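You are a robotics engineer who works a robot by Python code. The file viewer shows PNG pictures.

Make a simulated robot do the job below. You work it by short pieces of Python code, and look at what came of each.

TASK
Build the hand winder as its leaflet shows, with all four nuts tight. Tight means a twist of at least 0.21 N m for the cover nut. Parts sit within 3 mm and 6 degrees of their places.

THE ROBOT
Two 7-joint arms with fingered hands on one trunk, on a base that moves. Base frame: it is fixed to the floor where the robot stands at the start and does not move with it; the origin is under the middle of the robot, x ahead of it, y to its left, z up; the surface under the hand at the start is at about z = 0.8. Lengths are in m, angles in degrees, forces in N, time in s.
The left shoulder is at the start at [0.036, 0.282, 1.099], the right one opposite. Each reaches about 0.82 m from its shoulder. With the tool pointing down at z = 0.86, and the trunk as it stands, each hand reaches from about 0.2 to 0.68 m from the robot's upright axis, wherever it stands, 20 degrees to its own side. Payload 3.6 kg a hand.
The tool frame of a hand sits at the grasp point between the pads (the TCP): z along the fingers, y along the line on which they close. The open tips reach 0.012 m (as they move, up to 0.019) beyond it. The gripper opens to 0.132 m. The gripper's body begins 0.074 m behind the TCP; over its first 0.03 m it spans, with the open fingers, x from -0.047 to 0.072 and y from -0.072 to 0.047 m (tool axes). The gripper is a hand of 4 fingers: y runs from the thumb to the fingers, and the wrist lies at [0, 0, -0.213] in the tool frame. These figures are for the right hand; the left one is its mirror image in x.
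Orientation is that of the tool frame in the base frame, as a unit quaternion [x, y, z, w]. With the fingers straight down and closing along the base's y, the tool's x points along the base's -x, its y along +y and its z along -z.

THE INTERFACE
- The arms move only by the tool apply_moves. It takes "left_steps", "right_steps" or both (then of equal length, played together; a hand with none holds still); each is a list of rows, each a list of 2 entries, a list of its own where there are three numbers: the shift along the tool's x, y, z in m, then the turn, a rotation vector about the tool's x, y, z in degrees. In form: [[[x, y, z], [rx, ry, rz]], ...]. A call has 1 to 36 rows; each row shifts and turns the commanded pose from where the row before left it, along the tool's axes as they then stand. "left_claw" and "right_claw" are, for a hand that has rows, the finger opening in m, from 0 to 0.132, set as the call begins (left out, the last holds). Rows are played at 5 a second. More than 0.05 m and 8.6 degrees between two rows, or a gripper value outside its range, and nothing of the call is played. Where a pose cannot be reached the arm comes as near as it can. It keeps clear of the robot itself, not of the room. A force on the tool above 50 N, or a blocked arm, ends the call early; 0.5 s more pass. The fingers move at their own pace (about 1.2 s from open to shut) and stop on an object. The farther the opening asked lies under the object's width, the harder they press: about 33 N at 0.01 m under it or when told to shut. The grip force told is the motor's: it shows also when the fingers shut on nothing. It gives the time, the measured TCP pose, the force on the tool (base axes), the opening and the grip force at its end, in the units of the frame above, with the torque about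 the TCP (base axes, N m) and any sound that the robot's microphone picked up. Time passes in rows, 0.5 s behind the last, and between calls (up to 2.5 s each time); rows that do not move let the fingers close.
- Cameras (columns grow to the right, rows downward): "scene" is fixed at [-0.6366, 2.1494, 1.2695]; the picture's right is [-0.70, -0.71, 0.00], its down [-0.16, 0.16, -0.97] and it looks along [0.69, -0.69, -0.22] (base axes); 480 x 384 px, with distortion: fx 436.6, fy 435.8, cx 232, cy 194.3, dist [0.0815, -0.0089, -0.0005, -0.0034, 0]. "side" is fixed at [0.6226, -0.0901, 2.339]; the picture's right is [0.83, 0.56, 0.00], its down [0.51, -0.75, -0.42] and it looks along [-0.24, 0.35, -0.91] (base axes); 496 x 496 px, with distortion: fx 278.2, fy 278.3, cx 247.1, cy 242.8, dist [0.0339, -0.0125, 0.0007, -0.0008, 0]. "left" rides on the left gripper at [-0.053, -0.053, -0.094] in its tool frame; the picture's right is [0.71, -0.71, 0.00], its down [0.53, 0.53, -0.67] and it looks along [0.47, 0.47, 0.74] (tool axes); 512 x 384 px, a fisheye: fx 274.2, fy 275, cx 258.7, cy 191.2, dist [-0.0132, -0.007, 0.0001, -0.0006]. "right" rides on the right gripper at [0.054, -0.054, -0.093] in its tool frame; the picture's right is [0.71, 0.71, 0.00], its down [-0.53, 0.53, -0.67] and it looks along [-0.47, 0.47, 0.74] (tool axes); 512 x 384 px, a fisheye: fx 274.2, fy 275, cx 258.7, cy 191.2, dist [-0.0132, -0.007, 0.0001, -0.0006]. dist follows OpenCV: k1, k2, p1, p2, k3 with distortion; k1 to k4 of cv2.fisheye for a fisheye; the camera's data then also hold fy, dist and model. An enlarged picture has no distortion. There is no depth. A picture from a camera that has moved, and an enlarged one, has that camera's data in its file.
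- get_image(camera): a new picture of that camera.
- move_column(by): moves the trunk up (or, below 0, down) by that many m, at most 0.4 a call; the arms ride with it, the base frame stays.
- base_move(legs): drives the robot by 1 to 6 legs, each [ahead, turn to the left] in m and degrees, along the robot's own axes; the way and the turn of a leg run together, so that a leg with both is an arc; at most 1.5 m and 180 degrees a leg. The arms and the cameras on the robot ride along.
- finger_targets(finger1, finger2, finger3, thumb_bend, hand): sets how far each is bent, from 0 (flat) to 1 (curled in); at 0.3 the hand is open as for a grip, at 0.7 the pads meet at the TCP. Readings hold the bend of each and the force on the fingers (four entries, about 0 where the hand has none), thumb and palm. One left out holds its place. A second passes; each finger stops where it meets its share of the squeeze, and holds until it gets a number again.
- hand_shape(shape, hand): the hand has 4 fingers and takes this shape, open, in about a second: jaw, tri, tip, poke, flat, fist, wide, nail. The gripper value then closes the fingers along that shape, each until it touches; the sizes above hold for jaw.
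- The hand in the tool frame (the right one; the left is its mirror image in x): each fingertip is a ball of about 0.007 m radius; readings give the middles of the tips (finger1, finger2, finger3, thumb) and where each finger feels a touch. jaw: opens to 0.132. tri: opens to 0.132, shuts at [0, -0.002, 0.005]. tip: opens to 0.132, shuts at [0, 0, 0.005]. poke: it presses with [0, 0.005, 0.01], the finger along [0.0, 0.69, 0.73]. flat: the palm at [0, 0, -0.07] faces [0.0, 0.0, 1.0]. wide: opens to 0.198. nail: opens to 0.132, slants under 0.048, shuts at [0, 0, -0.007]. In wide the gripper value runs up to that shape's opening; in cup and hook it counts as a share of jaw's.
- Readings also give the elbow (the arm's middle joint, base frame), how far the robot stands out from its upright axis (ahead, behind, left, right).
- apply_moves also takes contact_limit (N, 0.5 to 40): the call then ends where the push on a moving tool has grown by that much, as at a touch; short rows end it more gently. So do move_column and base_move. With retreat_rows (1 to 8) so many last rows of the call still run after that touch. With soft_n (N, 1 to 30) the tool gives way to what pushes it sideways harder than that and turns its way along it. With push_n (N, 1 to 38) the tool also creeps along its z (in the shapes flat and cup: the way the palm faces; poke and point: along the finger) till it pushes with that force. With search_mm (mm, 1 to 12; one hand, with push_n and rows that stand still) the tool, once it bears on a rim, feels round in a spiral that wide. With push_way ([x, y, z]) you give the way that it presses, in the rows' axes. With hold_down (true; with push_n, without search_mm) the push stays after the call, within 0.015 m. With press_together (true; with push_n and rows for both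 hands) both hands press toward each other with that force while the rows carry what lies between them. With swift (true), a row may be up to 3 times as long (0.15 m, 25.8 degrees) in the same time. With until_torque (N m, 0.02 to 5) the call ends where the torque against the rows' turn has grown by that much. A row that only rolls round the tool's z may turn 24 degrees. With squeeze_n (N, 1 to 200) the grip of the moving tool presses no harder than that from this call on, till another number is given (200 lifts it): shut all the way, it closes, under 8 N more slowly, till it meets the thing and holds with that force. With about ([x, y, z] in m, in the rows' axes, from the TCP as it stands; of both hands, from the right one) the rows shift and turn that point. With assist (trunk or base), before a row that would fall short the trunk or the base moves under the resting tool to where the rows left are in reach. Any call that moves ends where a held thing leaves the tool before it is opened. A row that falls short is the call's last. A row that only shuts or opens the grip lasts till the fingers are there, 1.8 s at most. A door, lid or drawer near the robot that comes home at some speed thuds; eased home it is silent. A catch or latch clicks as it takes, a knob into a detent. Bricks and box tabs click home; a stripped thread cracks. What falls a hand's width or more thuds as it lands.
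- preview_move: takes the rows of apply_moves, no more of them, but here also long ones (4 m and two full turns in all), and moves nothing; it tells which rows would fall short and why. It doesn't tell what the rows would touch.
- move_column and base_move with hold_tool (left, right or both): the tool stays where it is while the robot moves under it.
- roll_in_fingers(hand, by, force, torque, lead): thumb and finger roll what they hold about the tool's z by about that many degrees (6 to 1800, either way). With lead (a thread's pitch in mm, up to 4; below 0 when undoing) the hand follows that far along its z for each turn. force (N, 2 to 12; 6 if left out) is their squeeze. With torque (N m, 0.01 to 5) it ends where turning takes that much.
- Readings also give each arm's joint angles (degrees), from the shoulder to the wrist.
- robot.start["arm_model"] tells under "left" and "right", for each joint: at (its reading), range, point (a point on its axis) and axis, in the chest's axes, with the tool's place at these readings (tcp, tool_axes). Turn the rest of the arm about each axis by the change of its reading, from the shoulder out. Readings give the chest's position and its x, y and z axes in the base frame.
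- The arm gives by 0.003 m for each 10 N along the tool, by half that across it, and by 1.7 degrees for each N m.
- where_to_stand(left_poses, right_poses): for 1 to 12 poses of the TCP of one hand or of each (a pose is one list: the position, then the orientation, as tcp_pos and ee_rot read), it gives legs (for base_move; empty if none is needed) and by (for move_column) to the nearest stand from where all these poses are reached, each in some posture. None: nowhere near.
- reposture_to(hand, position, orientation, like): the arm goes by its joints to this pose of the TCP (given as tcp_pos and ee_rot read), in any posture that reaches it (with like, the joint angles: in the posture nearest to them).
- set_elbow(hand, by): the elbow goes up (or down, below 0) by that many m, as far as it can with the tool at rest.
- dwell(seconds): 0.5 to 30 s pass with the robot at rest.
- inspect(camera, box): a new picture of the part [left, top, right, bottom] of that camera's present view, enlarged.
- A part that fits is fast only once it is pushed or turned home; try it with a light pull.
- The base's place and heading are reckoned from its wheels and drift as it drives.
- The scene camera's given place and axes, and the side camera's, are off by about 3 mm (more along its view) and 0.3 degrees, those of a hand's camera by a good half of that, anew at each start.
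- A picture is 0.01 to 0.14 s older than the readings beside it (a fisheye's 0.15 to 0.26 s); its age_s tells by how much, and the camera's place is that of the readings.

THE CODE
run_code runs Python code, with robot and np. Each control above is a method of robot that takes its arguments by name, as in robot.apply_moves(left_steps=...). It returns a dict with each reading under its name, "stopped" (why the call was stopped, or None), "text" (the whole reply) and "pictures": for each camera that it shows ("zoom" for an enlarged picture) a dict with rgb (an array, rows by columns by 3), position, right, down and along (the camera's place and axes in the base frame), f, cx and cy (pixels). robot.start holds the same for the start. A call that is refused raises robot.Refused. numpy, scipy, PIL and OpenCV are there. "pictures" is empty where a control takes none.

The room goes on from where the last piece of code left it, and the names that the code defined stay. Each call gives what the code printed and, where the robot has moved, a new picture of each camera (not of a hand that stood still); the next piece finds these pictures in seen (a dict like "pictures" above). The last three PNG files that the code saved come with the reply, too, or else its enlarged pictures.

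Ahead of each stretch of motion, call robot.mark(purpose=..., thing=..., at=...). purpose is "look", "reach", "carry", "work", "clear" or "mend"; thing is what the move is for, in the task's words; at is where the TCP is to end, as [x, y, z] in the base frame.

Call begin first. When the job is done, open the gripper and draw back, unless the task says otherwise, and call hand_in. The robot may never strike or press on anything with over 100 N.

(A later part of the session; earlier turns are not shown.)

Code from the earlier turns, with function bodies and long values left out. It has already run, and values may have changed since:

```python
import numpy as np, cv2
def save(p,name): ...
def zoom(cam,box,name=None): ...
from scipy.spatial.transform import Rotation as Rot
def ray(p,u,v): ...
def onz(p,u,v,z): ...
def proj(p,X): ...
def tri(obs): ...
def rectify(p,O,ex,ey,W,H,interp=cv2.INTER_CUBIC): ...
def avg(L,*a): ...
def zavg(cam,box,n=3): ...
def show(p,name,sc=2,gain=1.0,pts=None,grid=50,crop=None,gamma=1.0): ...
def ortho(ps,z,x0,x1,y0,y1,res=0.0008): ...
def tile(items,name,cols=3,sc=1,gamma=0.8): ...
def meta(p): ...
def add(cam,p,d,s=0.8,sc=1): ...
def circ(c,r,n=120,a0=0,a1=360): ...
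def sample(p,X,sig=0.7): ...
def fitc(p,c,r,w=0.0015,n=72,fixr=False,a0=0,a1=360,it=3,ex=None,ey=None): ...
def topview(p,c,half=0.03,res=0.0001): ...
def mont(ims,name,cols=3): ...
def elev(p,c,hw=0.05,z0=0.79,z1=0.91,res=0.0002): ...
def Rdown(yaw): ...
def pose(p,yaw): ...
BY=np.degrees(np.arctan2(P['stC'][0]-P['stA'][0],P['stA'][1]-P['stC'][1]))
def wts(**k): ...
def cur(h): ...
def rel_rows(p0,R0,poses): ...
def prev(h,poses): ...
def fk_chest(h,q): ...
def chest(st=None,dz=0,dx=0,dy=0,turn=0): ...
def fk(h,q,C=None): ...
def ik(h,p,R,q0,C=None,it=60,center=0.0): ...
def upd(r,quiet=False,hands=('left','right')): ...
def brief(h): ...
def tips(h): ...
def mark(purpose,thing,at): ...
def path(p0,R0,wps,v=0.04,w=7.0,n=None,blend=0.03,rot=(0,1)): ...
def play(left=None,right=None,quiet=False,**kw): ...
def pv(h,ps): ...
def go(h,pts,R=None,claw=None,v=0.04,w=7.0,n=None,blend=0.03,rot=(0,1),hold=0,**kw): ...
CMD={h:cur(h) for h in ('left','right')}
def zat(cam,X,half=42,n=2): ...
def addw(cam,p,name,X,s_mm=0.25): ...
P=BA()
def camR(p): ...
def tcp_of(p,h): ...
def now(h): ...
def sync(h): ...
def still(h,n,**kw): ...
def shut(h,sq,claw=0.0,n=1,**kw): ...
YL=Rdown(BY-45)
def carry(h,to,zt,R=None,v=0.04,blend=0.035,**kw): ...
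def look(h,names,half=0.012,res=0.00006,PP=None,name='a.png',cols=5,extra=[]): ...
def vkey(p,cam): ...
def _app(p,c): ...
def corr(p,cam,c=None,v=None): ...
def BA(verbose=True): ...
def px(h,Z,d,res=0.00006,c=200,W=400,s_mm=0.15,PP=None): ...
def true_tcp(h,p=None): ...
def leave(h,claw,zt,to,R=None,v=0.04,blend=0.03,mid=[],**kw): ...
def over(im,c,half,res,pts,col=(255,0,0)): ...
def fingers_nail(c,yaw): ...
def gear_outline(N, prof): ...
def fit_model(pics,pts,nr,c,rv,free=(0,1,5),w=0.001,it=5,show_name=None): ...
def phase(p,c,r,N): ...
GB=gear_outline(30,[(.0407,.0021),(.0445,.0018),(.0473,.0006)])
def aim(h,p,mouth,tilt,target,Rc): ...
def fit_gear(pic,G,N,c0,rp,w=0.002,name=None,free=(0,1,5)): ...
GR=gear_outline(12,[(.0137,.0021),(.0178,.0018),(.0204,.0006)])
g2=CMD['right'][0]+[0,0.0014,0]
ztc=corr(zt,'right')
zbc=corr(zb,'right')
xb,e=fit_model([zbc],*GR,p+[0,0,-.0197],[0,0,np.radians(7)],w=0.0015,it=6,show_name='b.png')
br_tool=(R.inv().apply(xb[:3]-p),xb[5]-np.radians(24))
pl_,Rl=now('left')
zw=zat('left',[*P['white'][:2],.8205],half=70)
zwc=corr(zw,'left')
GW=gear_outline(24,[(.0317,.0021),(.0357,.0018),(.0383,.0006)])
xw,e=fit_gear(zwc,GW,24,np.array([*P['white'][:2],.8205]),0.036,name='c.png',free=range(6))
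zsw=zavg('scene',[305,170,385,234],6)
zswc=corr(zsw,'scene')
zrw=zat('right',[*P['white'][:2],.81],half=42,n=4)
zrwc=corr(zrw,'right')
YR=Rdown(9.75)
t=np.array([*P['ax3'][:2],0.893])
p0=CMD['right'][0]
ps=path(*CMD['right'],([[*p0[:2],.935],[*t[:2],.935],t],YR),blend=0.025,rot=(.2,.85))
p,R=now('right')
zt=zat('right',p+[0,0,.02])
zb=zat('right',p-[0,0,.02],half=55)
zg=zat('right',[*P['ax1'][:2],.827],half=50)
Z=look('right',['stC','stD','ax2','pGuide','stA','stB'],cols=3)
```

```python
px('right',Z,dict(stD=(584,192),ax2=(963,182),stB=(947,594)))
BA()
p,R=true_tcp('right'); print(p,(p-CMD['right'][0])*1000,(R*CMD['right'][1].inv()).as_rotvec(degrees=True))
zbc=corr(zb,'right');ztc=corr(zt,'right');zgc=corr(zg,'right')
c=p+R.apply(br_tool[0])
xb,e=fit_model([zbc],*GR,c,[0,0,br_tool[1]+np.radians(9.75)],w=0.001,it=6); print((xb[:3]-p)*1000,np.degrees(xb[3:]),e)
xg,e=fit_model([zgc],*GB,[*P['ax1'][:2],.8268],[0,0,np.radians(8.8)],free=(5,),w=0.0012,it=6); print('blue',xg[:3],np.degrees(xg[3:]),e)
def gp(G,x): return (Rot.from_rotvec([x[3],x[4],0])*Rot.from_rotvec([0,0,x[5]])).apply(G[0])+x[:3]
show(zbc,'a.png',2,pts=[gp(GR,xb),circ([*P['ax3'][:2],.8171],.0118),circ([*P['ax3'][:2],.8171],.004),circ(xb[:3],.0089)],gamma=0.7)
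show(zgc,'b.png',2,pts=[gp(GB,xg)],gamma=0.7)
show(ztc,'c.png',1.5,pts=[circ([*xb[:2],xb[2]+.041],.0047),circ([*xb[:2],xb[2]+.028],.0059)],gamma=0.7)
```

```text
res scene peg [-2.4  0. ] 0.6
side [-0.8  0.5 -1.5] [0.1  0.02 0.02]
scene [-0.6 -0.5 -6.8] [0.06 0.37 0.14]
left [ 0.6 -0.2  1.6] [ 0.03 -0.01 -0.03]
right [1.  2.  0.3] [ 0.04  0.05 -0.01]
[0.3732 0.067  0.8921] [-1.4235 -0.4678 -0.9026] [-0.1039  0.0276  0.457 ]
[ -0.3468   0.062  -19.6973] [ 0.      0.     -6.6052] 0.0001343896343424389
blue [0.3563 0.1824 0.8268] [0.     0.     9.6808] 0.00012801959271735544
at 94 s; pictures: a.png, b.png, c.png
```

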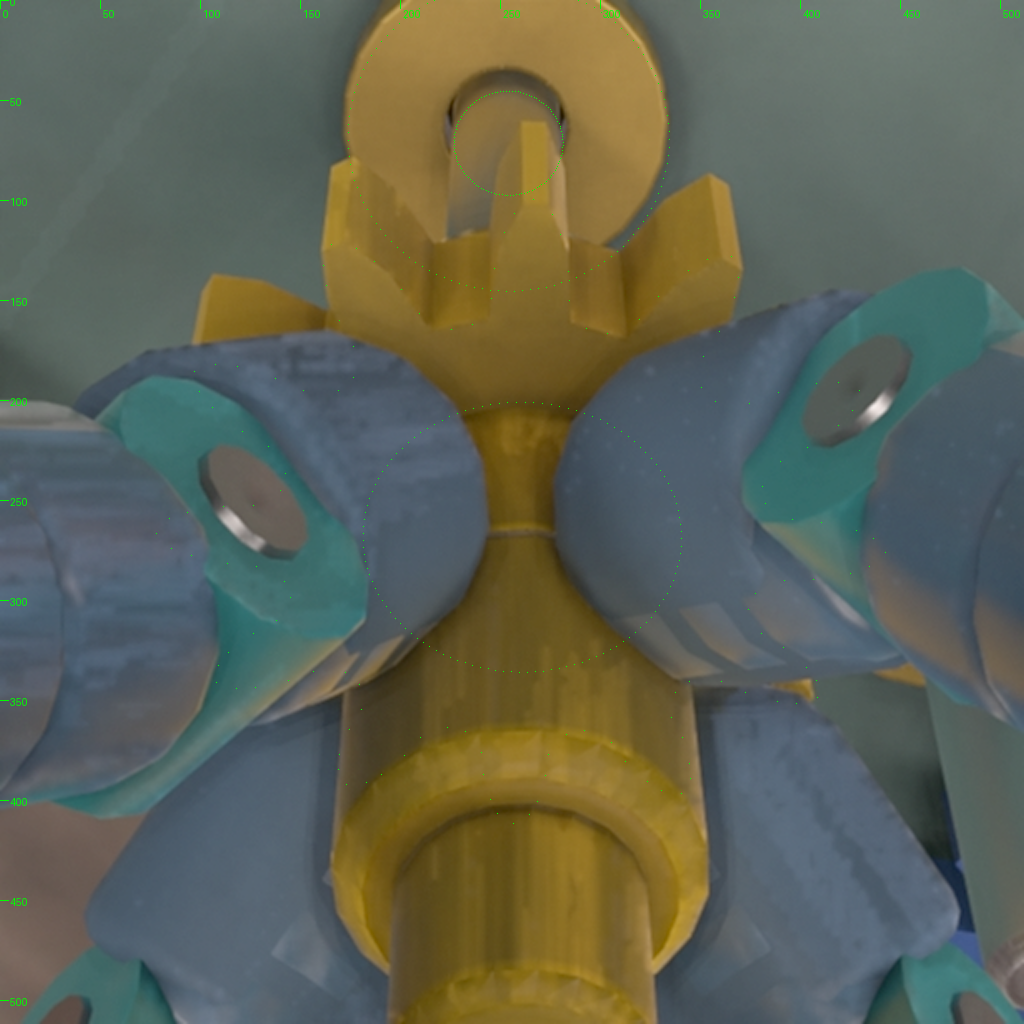

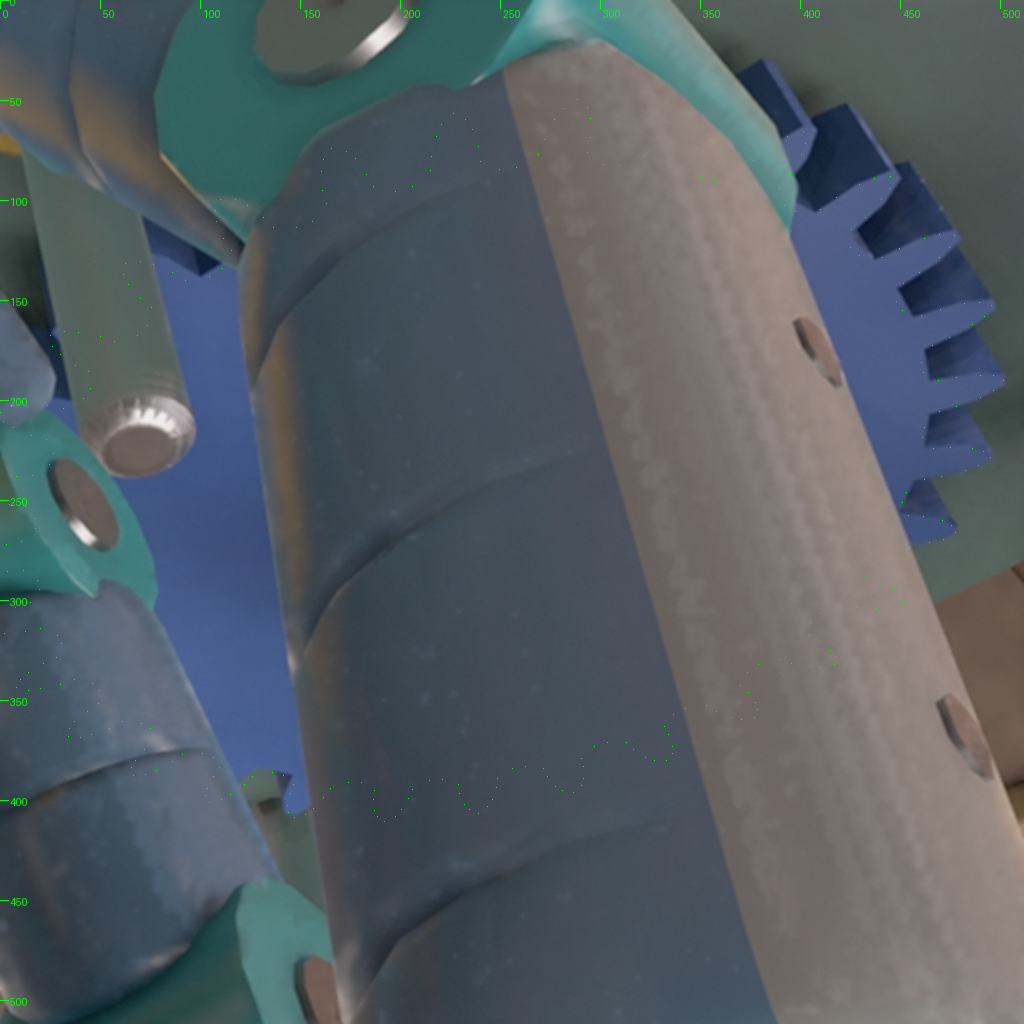

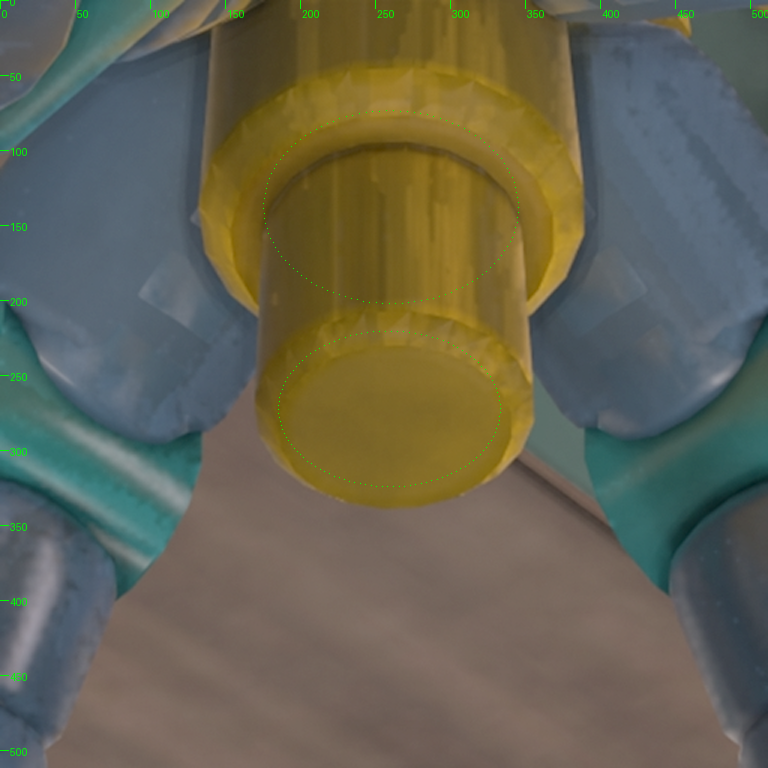

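```python
t=P['ax3']+[0.0004,0.0,0]; print(P['ax3'],(t-p)*1000)
CMD['right']=(p,Rot.from_rotvec([0,0,0.25],degrees=True)*YR); YR=Rdown(11.3)
ps=[(np.array([*t[:2],z]),YR) for z in [0.889]+list(np.linspace(0.889,0.855,8)[1:])]
r=play(right=ps,contact_limit=4)
```

```text
[0.3747 0.0676 0.8456] [  1.9128   0.5531 -46.4787]
t 96.0 stopped stopped in row 8 (right hand): the force on the tool changed by as much as was asked; the commanded pose now lies on the row's line, as far along as the tool got ['right_touch: [[0.0077, -0.0004, 0.0041], [-0.0003, 0.0092, 0.0037], [-0.0088, -0.0002, 0.0053], [0.0001, -0.0092, 0.0039]]', "right joints allow a turn about the tool's z of: [200.0, -160.0]", "stopped in row 8 (right hand): the force on the tool changed by as much as was asked; the commanded pose now lies on the row's line, as far along as the tool got"]
  right [0.3745 0.0658 0.8584] err [0. 0. 0.] [-0.25  0.21 -0.05] F [-2.8, -0.7, 2.5] M [-0.01, 0.06, -0.02] w 0.0154 grip 19.8 [18.5, 18.5, 17.5, 0.0, 18.3, 0.0] q [ 72   6 -76  79  69 -86 -15]
at 96 s; pictures: scene, right, side
```

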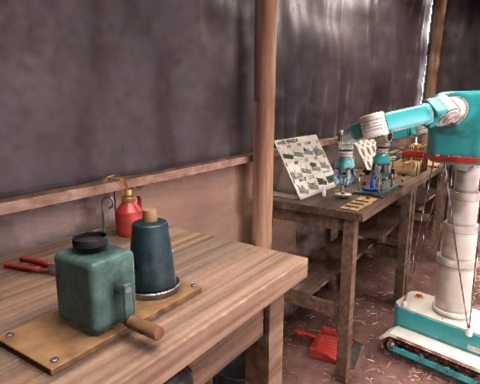

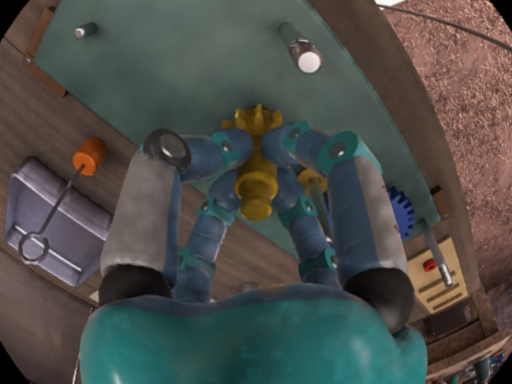

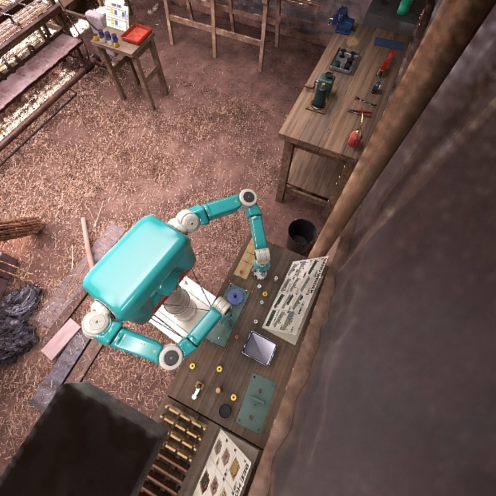

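```python
Z={n:zat('left',P[n]) for n in ('collar','white','sp1')}
for n,r0 in (('collar',.0043),('white',.0043),('sp1',.0045)):
    c,rr,e=fitc(corr(Z[n],'left'),P[n],r0,w=0.002,it=4); print(n,(c-P[n])*1000,rr,e)
    if e<0.00012: addw('left',Z[n],n,c,0.2)
BA(False); p,R=true_tcp('left'); print(p,P['white'],(p-CMD['left'][0])*1000)
xw,e=fit_model([corr(zw,'left')],*GW,[*P['white'][:2],.822],xw[3:]*[0,0,1],w=0.001,free=range(6)); print(xw[:3],np.degrees(xw[3:]),e)
mark('clear','brass pinion',[.54,-.16,.96])
CMD['right']=(np.array([.3750,.0668,.8586]),CMD['right'][1])
r=still('right',1,right_claw=0.032,quiet=True)
p0=CMD['right'][0]
pr=path(*CMD['right'],([[*p0[:2],.945],[.54,-.16,.96]],Rdown(11.3)),blend=0.03)
CMD['left']=(p,CMD['left'][1])
g=np.array([*P['white'][:2],0.839])
pl=path(*CMD['left'],([g],YL),n=len(pr))
mark('reach','white idler gear',g)
r=play(left=pl,right=pr,left_claw=0.032)
p,R=now('left'); zw=zat('left',[*g[:2],.822],half=90); zwc=corr(zw,'left')
x,e=fit_model([zwc],*GW,xw[:3],xw[3:],w=0.002,free=range(6),it=7,show_name='a.png'); print((x[:3]-p)*1000,np.degrees(x[3:]),e)
```

```text
collar [-1.9341  0.0175  0.    ] 0.00461091786781036 5.672500577315246e-05
white [-0.4871  0.1203  0.    ] 0.004346412596236942 5.020966486979062e-05
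sp1 [0.6076 0.4595 0.    ] 0.0045972112468581445 3.192118041454198e-05
[0.3954 0.3781 0.8704] [0.3969 0.3774 0.8314] [-1.3141  1.0655 -1.6299]
[0.397  0.3761 0.8231] [-0.0459 -0.1251  2.4553] 2.0753407948307282e-05
t 100.1 stopped None ["left joints allow a turn about the tool's z of: [90.0, -280.0]", "right joints allow a turn about the tool's z of: [230.0, -120.0]"]
  left [0.3963 0.3777 0.8391] err [-0.6  0.3  0.1] [ 0.07 -0.14  0.11] F [-0.7, 0.2, -0.9] M [0.0, 0.04, -0.01] w 0.0321 grip 0.1 [0.1, 0.1, 0.1, 0.0, 0.0, 0.0] q [  41   71  -59  108 -107   74  -81]
  right [ 0.5415 -0.1599  0.9589] err [ 1.5  0.1 -1.1] [-0.14  0.22 -0.05] F [-0.1, -0.4, 0.5] M [-0.01, -0.01, 0.01] w 0.0307 grip 0.0 [0.0, 0.0, 0.0, 0.0, 0.1, 0.0] q [ 75  36 -64  74  80 -92 -50]
[  0.2193  -1.1724 -17.0261] [-0.1115 -0.1785  2.599 ] 2.2392870611168585e-05
at 100 s; pictures: scene, right, left, side, a.png
```

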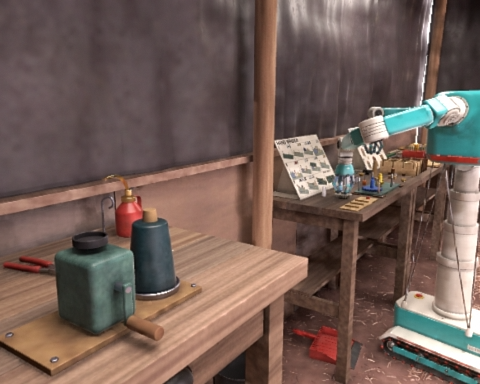

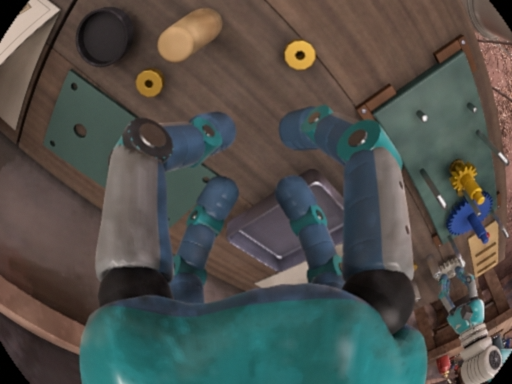

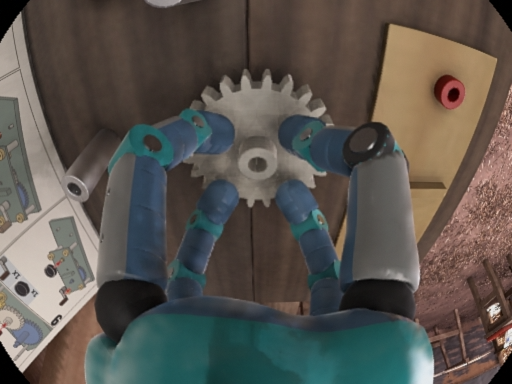

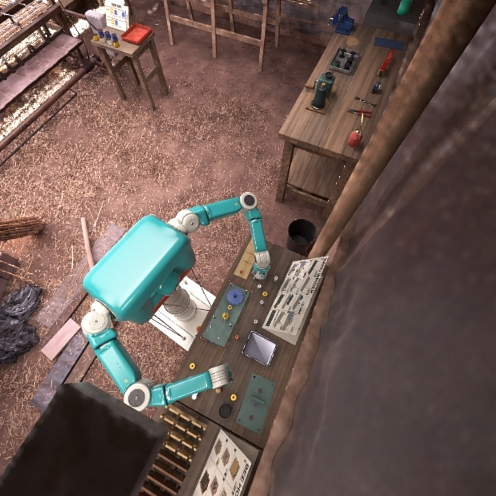

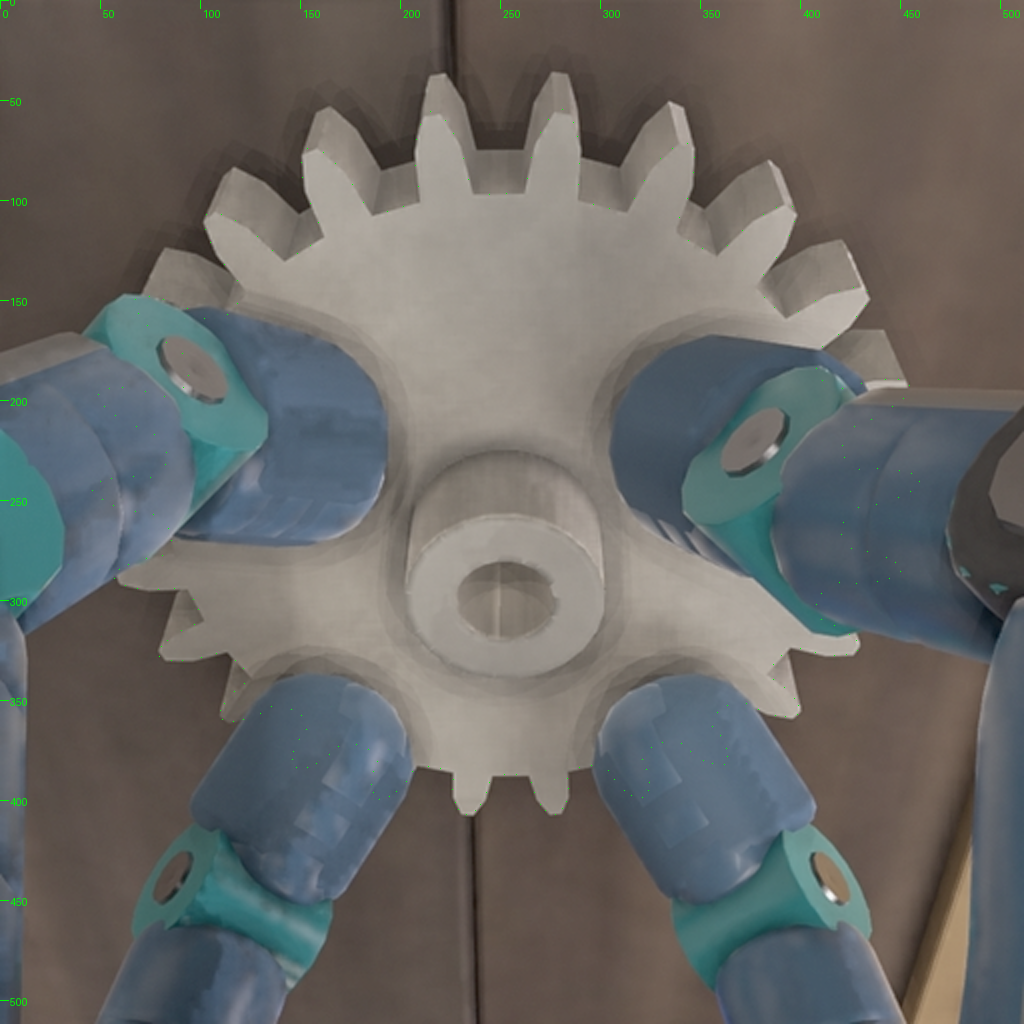

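```python
p0=CMD['left'][0]
r=play(left=[(p0+[0.0003,-0.0004,-d],YL) for d in (0.002,0.0035,0.005,0.0065,0.008)],contact_limit=1.8); tips('left')
r=shut('left',15)
p,R=now('left'); zw=zat('left',[*g[:2],.822],half=90); zwc=corr(zw,'left')
xw,e=fit_model([zwc],*GW,p+[0,-.0005,-.012],xw[3:]*[0,0,1],w=0.002,it=6)
xw,e=fit_model([zwc],*GW,xw[:3],xw[3:],w=0.001,free=range(6),it=7,show_name='a.png'); print(p,(xw[:3]-p)*1000,np.degrees(xw[3:]),e)
```

```text
t 101.5 stopped stopped in row 4 (left hand): the force on the tool changed by as much as was asked; the commanded pose now lies on the row's line, as far along as the tool got ['left_touch: [[-0.0223, -0.0019, 0.0121], -, [0.0226, 0.0002, 0.0124], [0.0001, -0.023, 0.0133]]', "left joints allow a turn about the tool's z of: [90.0, -280.0]", "stopped in row 4 (left hand): the force on the tool changed by as much as was asked; the commanded pose now lies on the row's line, as far along as the tool got"]
  left [0.3987 0.3773 0.8343] err [0. 0. 0.] [ 0.07 -0.14  0.11] F [-0.4, 0.8, 2.7] M [0.01, -0.01, -0.01] w 0.0322 grip 0.0 [0.5, 0.1, 1.2, 0.0, 0.5, 0.0] q [  41   71  -59  107 -108   74  -81]
  tips [[-23.7, -0.8, 5.2], [0.0, 22.3, 4.4], [23.1, -0.2, 4.2], [-0.2, -21.8, 5.0]]
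t 102.2 stopped None ['left_mean force: [0.02, -0.04, 2.39]', 'left_touch: [[-0.0153, -0.003, 0.013], -, [0.013, -0.0013, 0.0098], [0.0002, -0.0146, 0.0098]]', 'right_mean force: [0.1, -0.06, -0.03]', "left joints allow a turn about the tool's z of: [90.0, -280.0]"]
  left [0.3995 0.3763 0.8352] err [ 0.8 -1.   0.9] [ 0.07 -0.14  0.11] F [-0.5, 0.0, 1.8] M [-0.05, 0.02, 0.02] w 0.0178 grip 0.1 [0.3, 0.1, 0.6, 0.1, 2.0, 0.0] q [  41   71  -59  107 -108   74  -81]
  tips [[-15.5, 0.4, 5.0], [0.7, 15.1, 4.9], [16.1, 0.1, 4.7], [0.3, -15.2, 5.0]]
[0.3989 0.3758 0.8344] [ -1.0393   0.0712 -12.7969] [-0.038  -0.032   2.5491] 3.90363102697044e-05
at 102 s; pictures: scene, left, side, a.png
```

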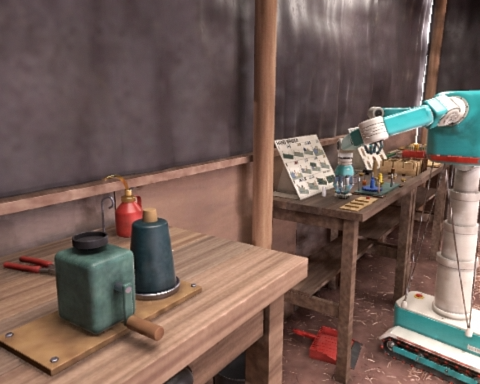

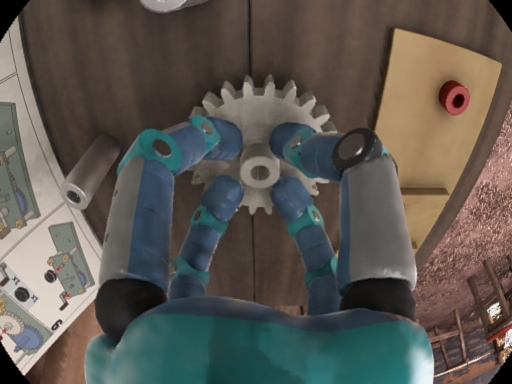

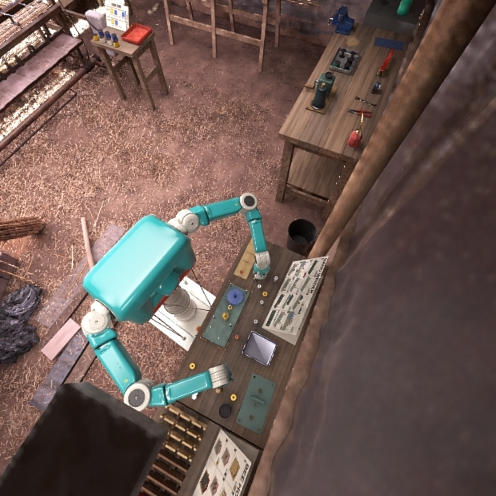

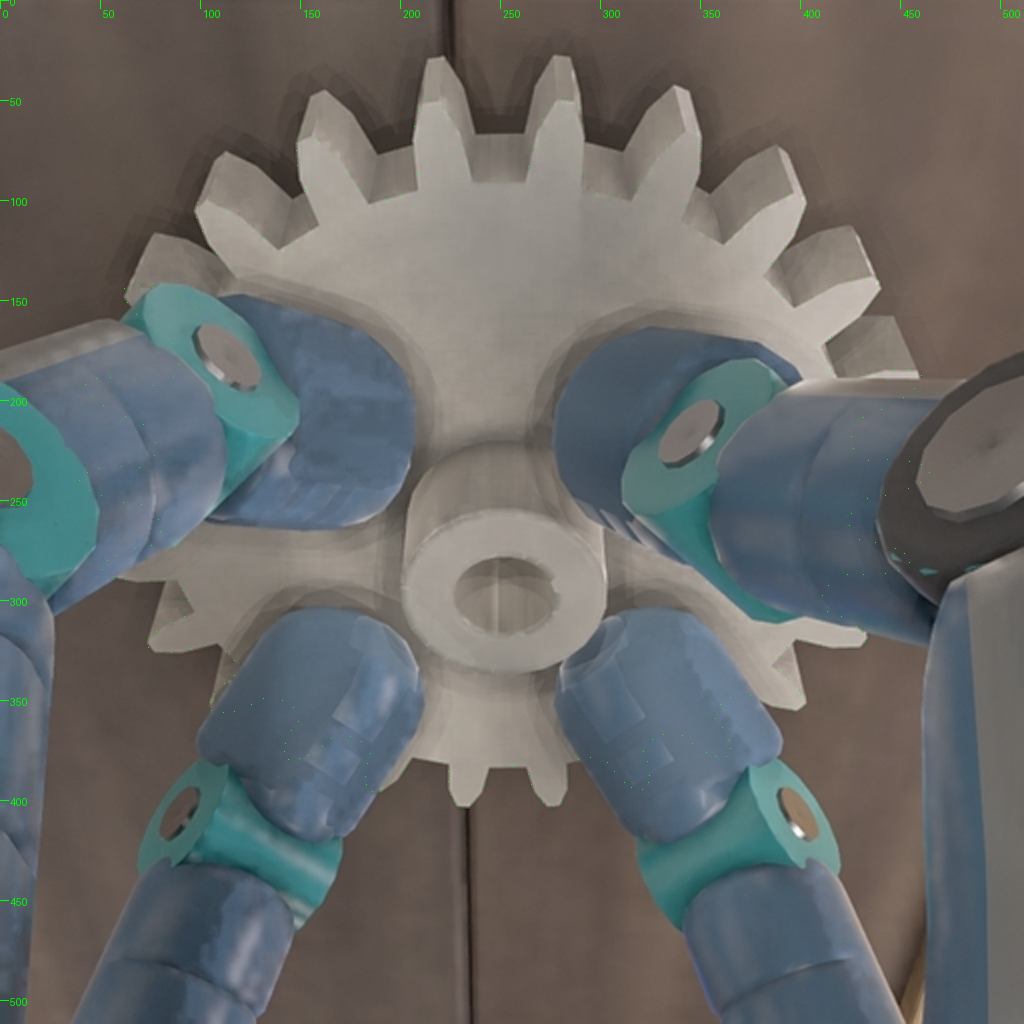

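```python
r=still('left',2); tips('left')
p,R=now('left'); zw=zat('left',[*g[:2],.822],half=90); zwc=corr(zw,'left')
xw,e=fit_model([zwc],*GW,p+[0,-.0005,-.0128],xw[3:]*[0,0,1],w=0.002,it=6)
xw,e=fit_model([zwc],*GW,xw[:3],xw[3:],w=0.001,free=range(6),it=7,show_name='a.png'); print(p,(xw[:3]-p)*1000,np.degrees(xw[3:]),e)
zs=zavg('side',[198,275,280,357],4); zsc=corr(zs,'side')
for n,G,N,c,rp in (('blue',GB,30,[*P['ax1'][:2],.827],.0445),('brass',GR,12,[*P['ax3'][:2],.839],.0175)):
    print(n,'side',np.degrees(phase(zsc,np.array(c),rp,N)),np.degrees(fit_gear(zsc,G,N,np.array(c),rp)[0][5])%(360/N))
z1=corr(zat('right',[*P['ax3'][:2],.839]),'right'); z2=corr(zat('right',[*P['ax1'][:2],.827]),'right')
x1,e=fit_gear(z1,GR,12,np.array([*P['ax3'][:2],.839]),0,name='b.png'); print(x1[:3],np.degrees(x1[5])%30,e)
x2,e=fit_gear(z2,GB,30,np.array([*P['ax1'][:2],.827]),0,name='c.png'); print(x2[:3],np.degrees(x2[5])%12,e)
```

```text
t 103.0 stopped None ['left_mean force: [-0.06, -0.44, 1.98]', 'left_touch: [[-0.007, 0.0015, 0.0037], [0.0013, 0.0083, 0.0051], [0.0107, -0.0007, 0.0041], [0.0006, -0.0094, 0.0051]]', 'right_mean force: [-0.12, 0.16, 0.41]', "left joints allow a turn about the tool's z of: [90.0, -280.0]"]
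  left [0.3975 0.3763 0.8347] err [-1.2 -1.   0.4] [ 0.07 -0.14  0.11] F [-0.5, -0.8, 0.4] M [0.0, 0.02, -0.04] w 0.0147 grip 10.3 [9.2, 9.5, 9.5, 0.1, 11.3, 0.0] q [  41   71  -59  107 -108   74  -81]
  tips [[-12.1, 0.0, 3.7], [-0.6, 12.0, 4.8], [13.3, -0.6, 3.8], [-0.4, -13.9, 6.1]]
[0.3974 0.3779 0.835 ] [  0.2309   0.0609 -13.3128] [0.0036 0.6995 2.2907] 0.00015375353115164783
blue side -2.900211947626229 9.024709898108773
brass side -7.418432370498359 22.782254414272938
[0.3742 0.0669 0.839 ] 22.89925932362764 3.8762552386889145e-05
[0.3555 0.1822 0.827 ] 9.268891140777137 2.5100450129068513e-05
at 103 s; pictures: scene, left, side, a.png, b.png, c.png
```

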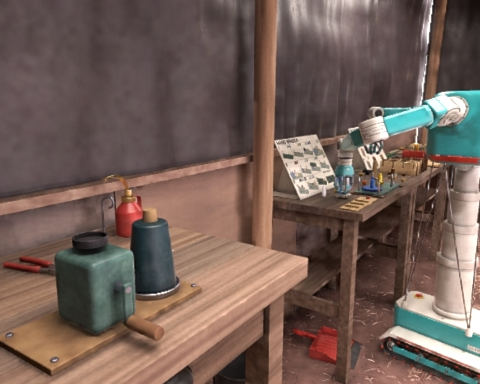

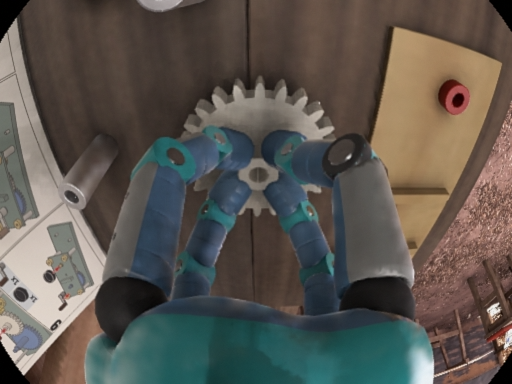

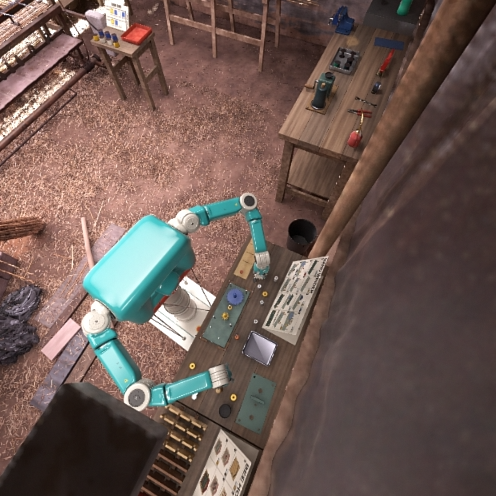

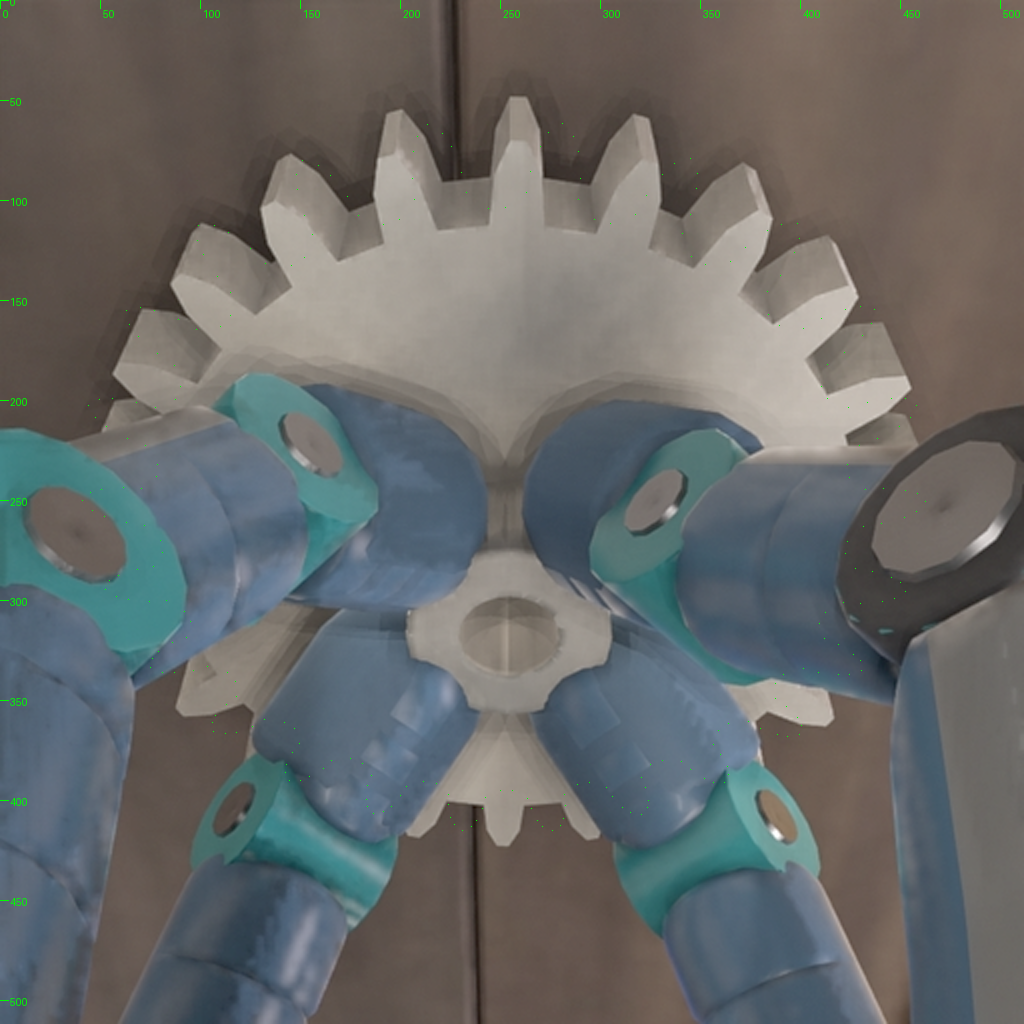

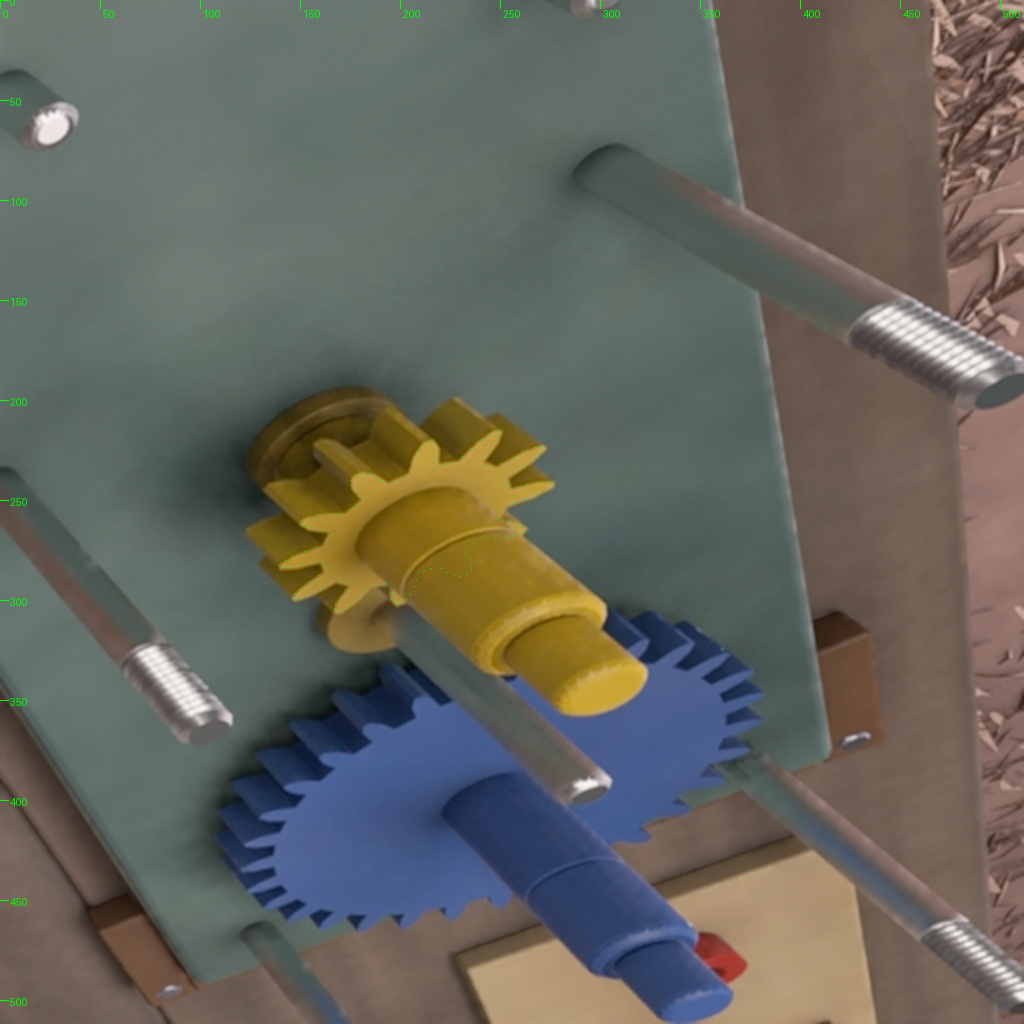

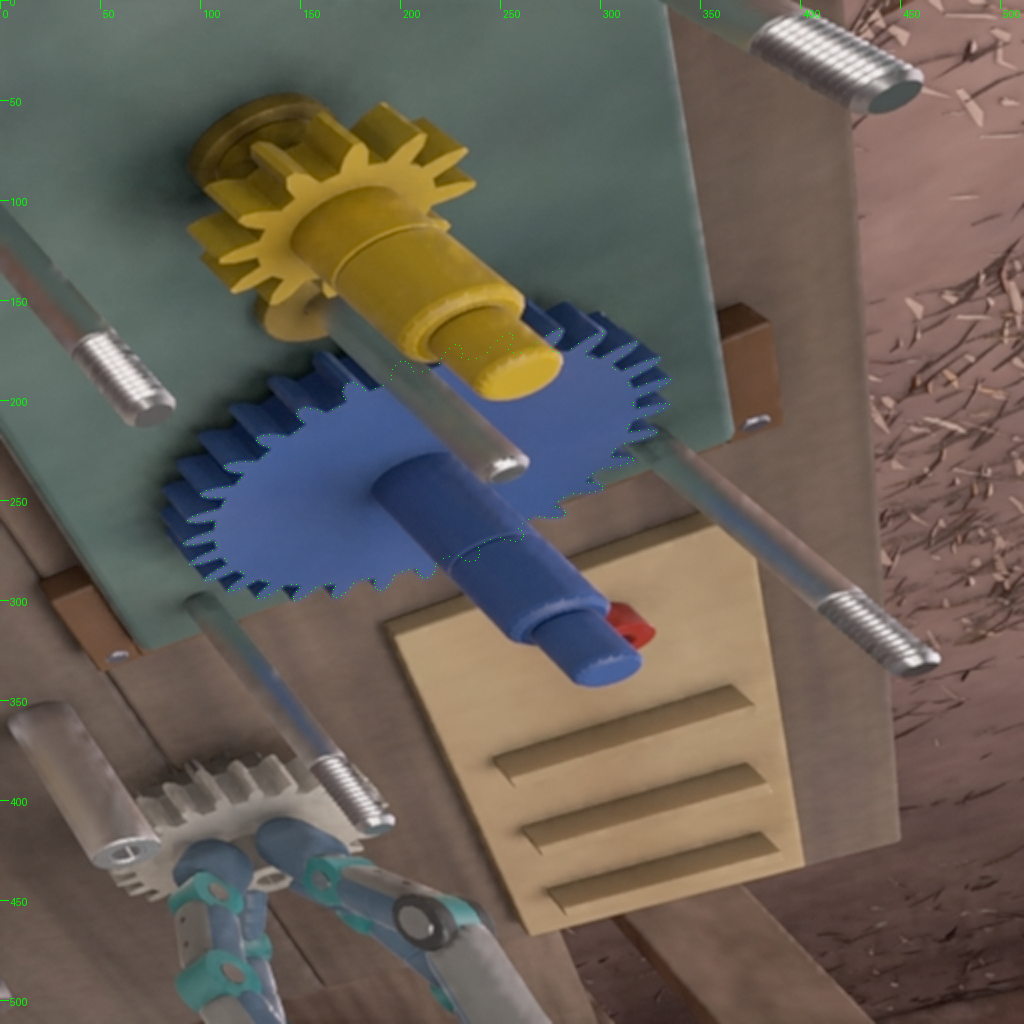

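```python
xw,e=fit_gear(zwc,GW,24,p+[0,0,-.013],0,free=range(6)); print((xw[:3]-p)*1000,np.degrees(xw[3:]),e)
zsw=zavg('scene',[305,170,385,234],6); zswc=corr(zsw,'scene')
elev(zswc,P['white'],0.045,0.785,0.835,0.00008).save('a.png')
```

```text
[ -0.4945   0.8169 -12.1534] [ 0.2711 -0.272   8.097 ] 3.918790151544291e-05
at 103 s; pictures: a.png
```

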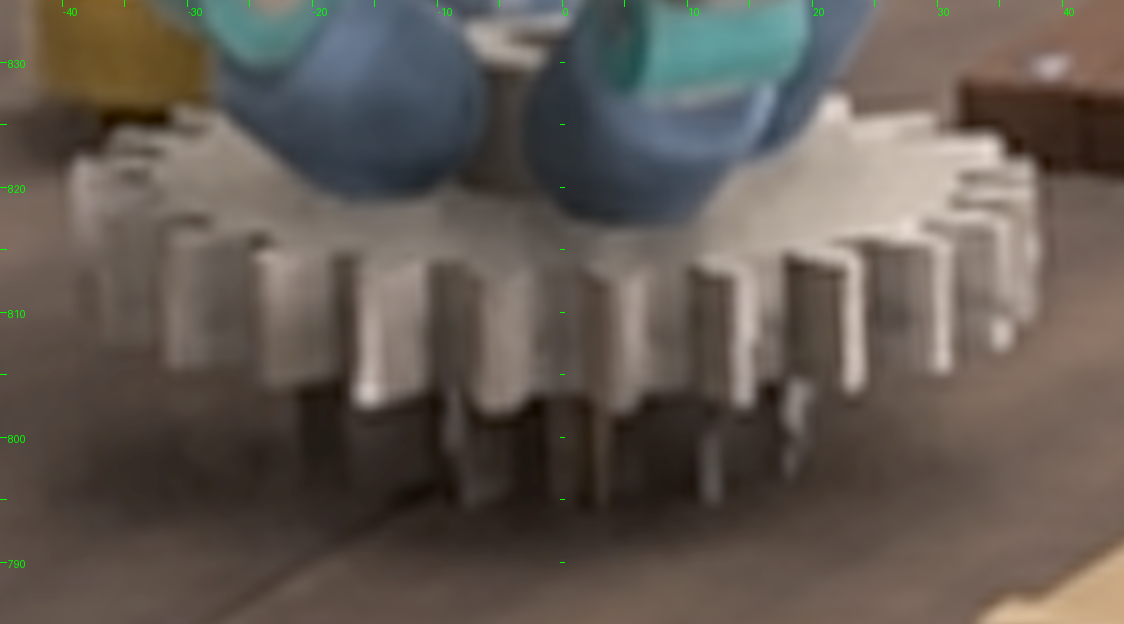

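```python
wh_tool=(R.inv().apply(xw[:3]-p),xw[5])
p0=np.array([.3977,.3770,.8347]); CMD['left']=(p0,YL)
YW=Rdown(BY-45+1.5); t=np.array([*P['ax2'][:2],0.906])
mark('carry','white idler gear',[*t[:2],0.853])
ps=path(*CMD['left'],([[*p0[:2],.93],[*t[:2],.93],t],YW),blend=0.02); pv('left',ps)
r=play(left=ps)
p,R=now('left'); print(p,(p-CMD['left'][0])*1000,(R*CMD['left'][1].inv()).as_rotvec(degrees=True))
zw=zat('left',p-[0,0,.012],half=90); zh=zat('left',p-[0,0,.003])
P['brassT']=np.array([*P['ax3'][:2],0.8803]); P['blueT']=np.array([*P['ax1'][:2],0.8803])
zb=zat('left',[*P['ax3'][:2],.839],half=50)
Z=look('left',['stC','stD','brassT','stA','stB','sp4'],cols=3)
```

```text
every row is in reach
t 106.1 stopped None ['left_touch: [[-0.0083, -0.0002, 0.0039], [-0.0004, 0.0091, 0.0035], [0.0089, 0.0003, 0.0052], [0.0002, -0.0081, 0.0035]]', "left joints allow a turn about the tool's z of: [130.0, -220.0]"]
  left [0.3661 0.1201 0.906 ] err [ 0.1 -0.3  0. ] [-0.03 -0.47  0.02] F [0.2, -1.2, 0.0] M [0.0, 0.0, 0.02] w 0.0144 grip 14.9 [12.4, 13.0, 13.3, 0.1, 13.9, 0.0] q [  61   38  -65  115 -110   95  -40]
[0.364  0.1199 0.9055] [-2.0306 -0.5143 -0.5401] [ 0.0561 -0.4757  0.101 ]
at 106 s; pictures: scene, left, side, a.png
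```

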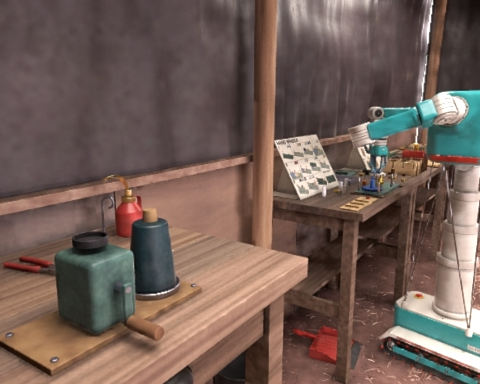

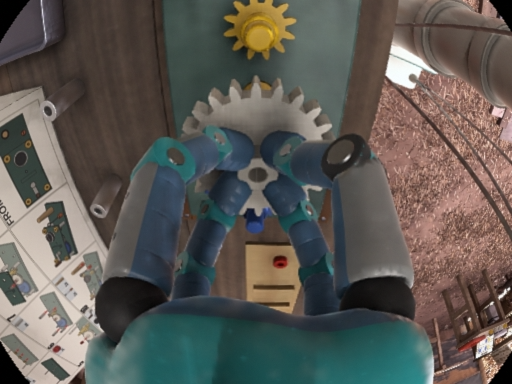

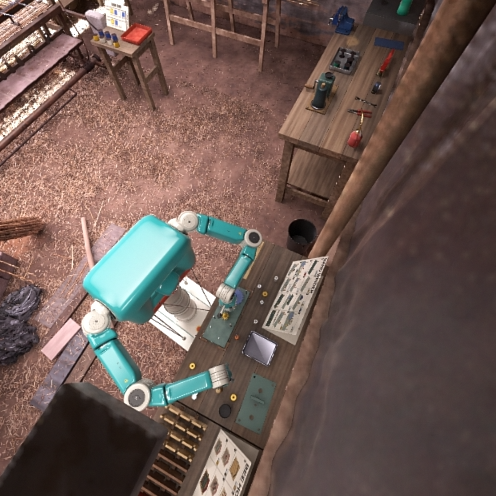

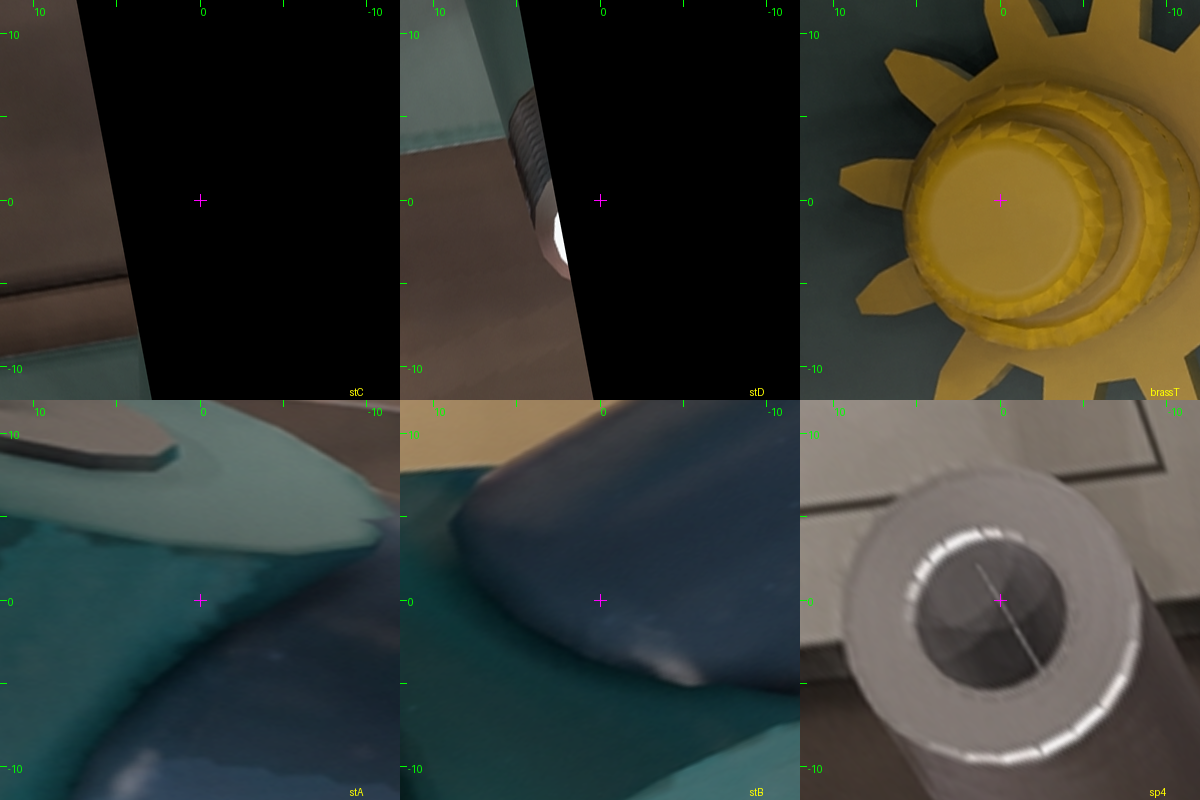

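```python
x1,e=fit_model([corr(zb,'left')],*GR,[P['ax3'][0]-.0013,P['ax3'][1],.839],[0,0,np.radians(22.85)],w=0.001); print((x1[:3]-P['ax3'])*1000,np.degrees(x1[5]),e)
addw('left',zb,'ax3',onz(corr(zb,'left'),*proj(corr(zb,'left'),[x1[0],x1[1],P['ax3'][2]]),P['ax3'][2]),0.3)
px('left',Z,dict(sp4=(990,613)),s_mm=0.2); px('left',Z,dict(stD=(604,232)),s_mm=0.4)
BA(False); p,R=true_tcp('left'); print(p,(p-CMD['left'][0])*1000,(R*CMD['left'][1].inv()).as_rotvec(degrees=True))
zwc=corr(zw,'left'); zhc=corr(zh,'left')
xw,e=fit_model([zwc],*GW,p+R.apply(wh_tool[0]),[0,0,np.radians(9.6)],w=0.002,it=6)
xw,e=fit_model([zwc],*GW,xw[:3],xw[3:],w=0.0008,free=range(6),it=7,show_name='a.png'); print((xw[:3]-p)*1000,np.degrees(xw[3:]),e)
for d in (0.0085,0.0095,0.0105):
    c,rr,e=fitc(zhc,xw[:3]+[0,0,d],0.0043,w=0.001); print(d,(c-p)*1000,rr,e)
x1,e=fit_model([corr(zb,'left')],*GR,[*P['ax3'][:2],.839],[0,0,np.radians(22.85)],w=0.001); print('brass',(x1[:3]-P['ax3'])*1000,np.degrees(x1[5]),e)
```

```text
[-1.2827 -0.1164 -6.7061] 23.052603210473904 7.193654353909764e-05
[0.3653 0.12   0.9049] [-0.7562 -0.4117 -1.1435] [ 0.0521 -0.5017  0.038 ]
[ -0.0042   1.0513 -12.4717] [ 0.0714 -1.1553 11.4181] 3.7072274199017855e-05
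0.0085 [ 0.3911  0.735  -3.9717] 0.0044823306786836116 0.00016498990092384344
0.0095 [-0.4683  2.2388 -2.9717] 0.004392889256457376 3.120843598933347e-05
0.0105 [-0.3402  1.4563 -1.9717] 0.00435039102725582 2.824845590159957e-05
brass [ 0.1003 -0.1185 -6.7549] 22.943475420652888 5.8263604874895784e-05
at 106 s; pictures: a.png
```

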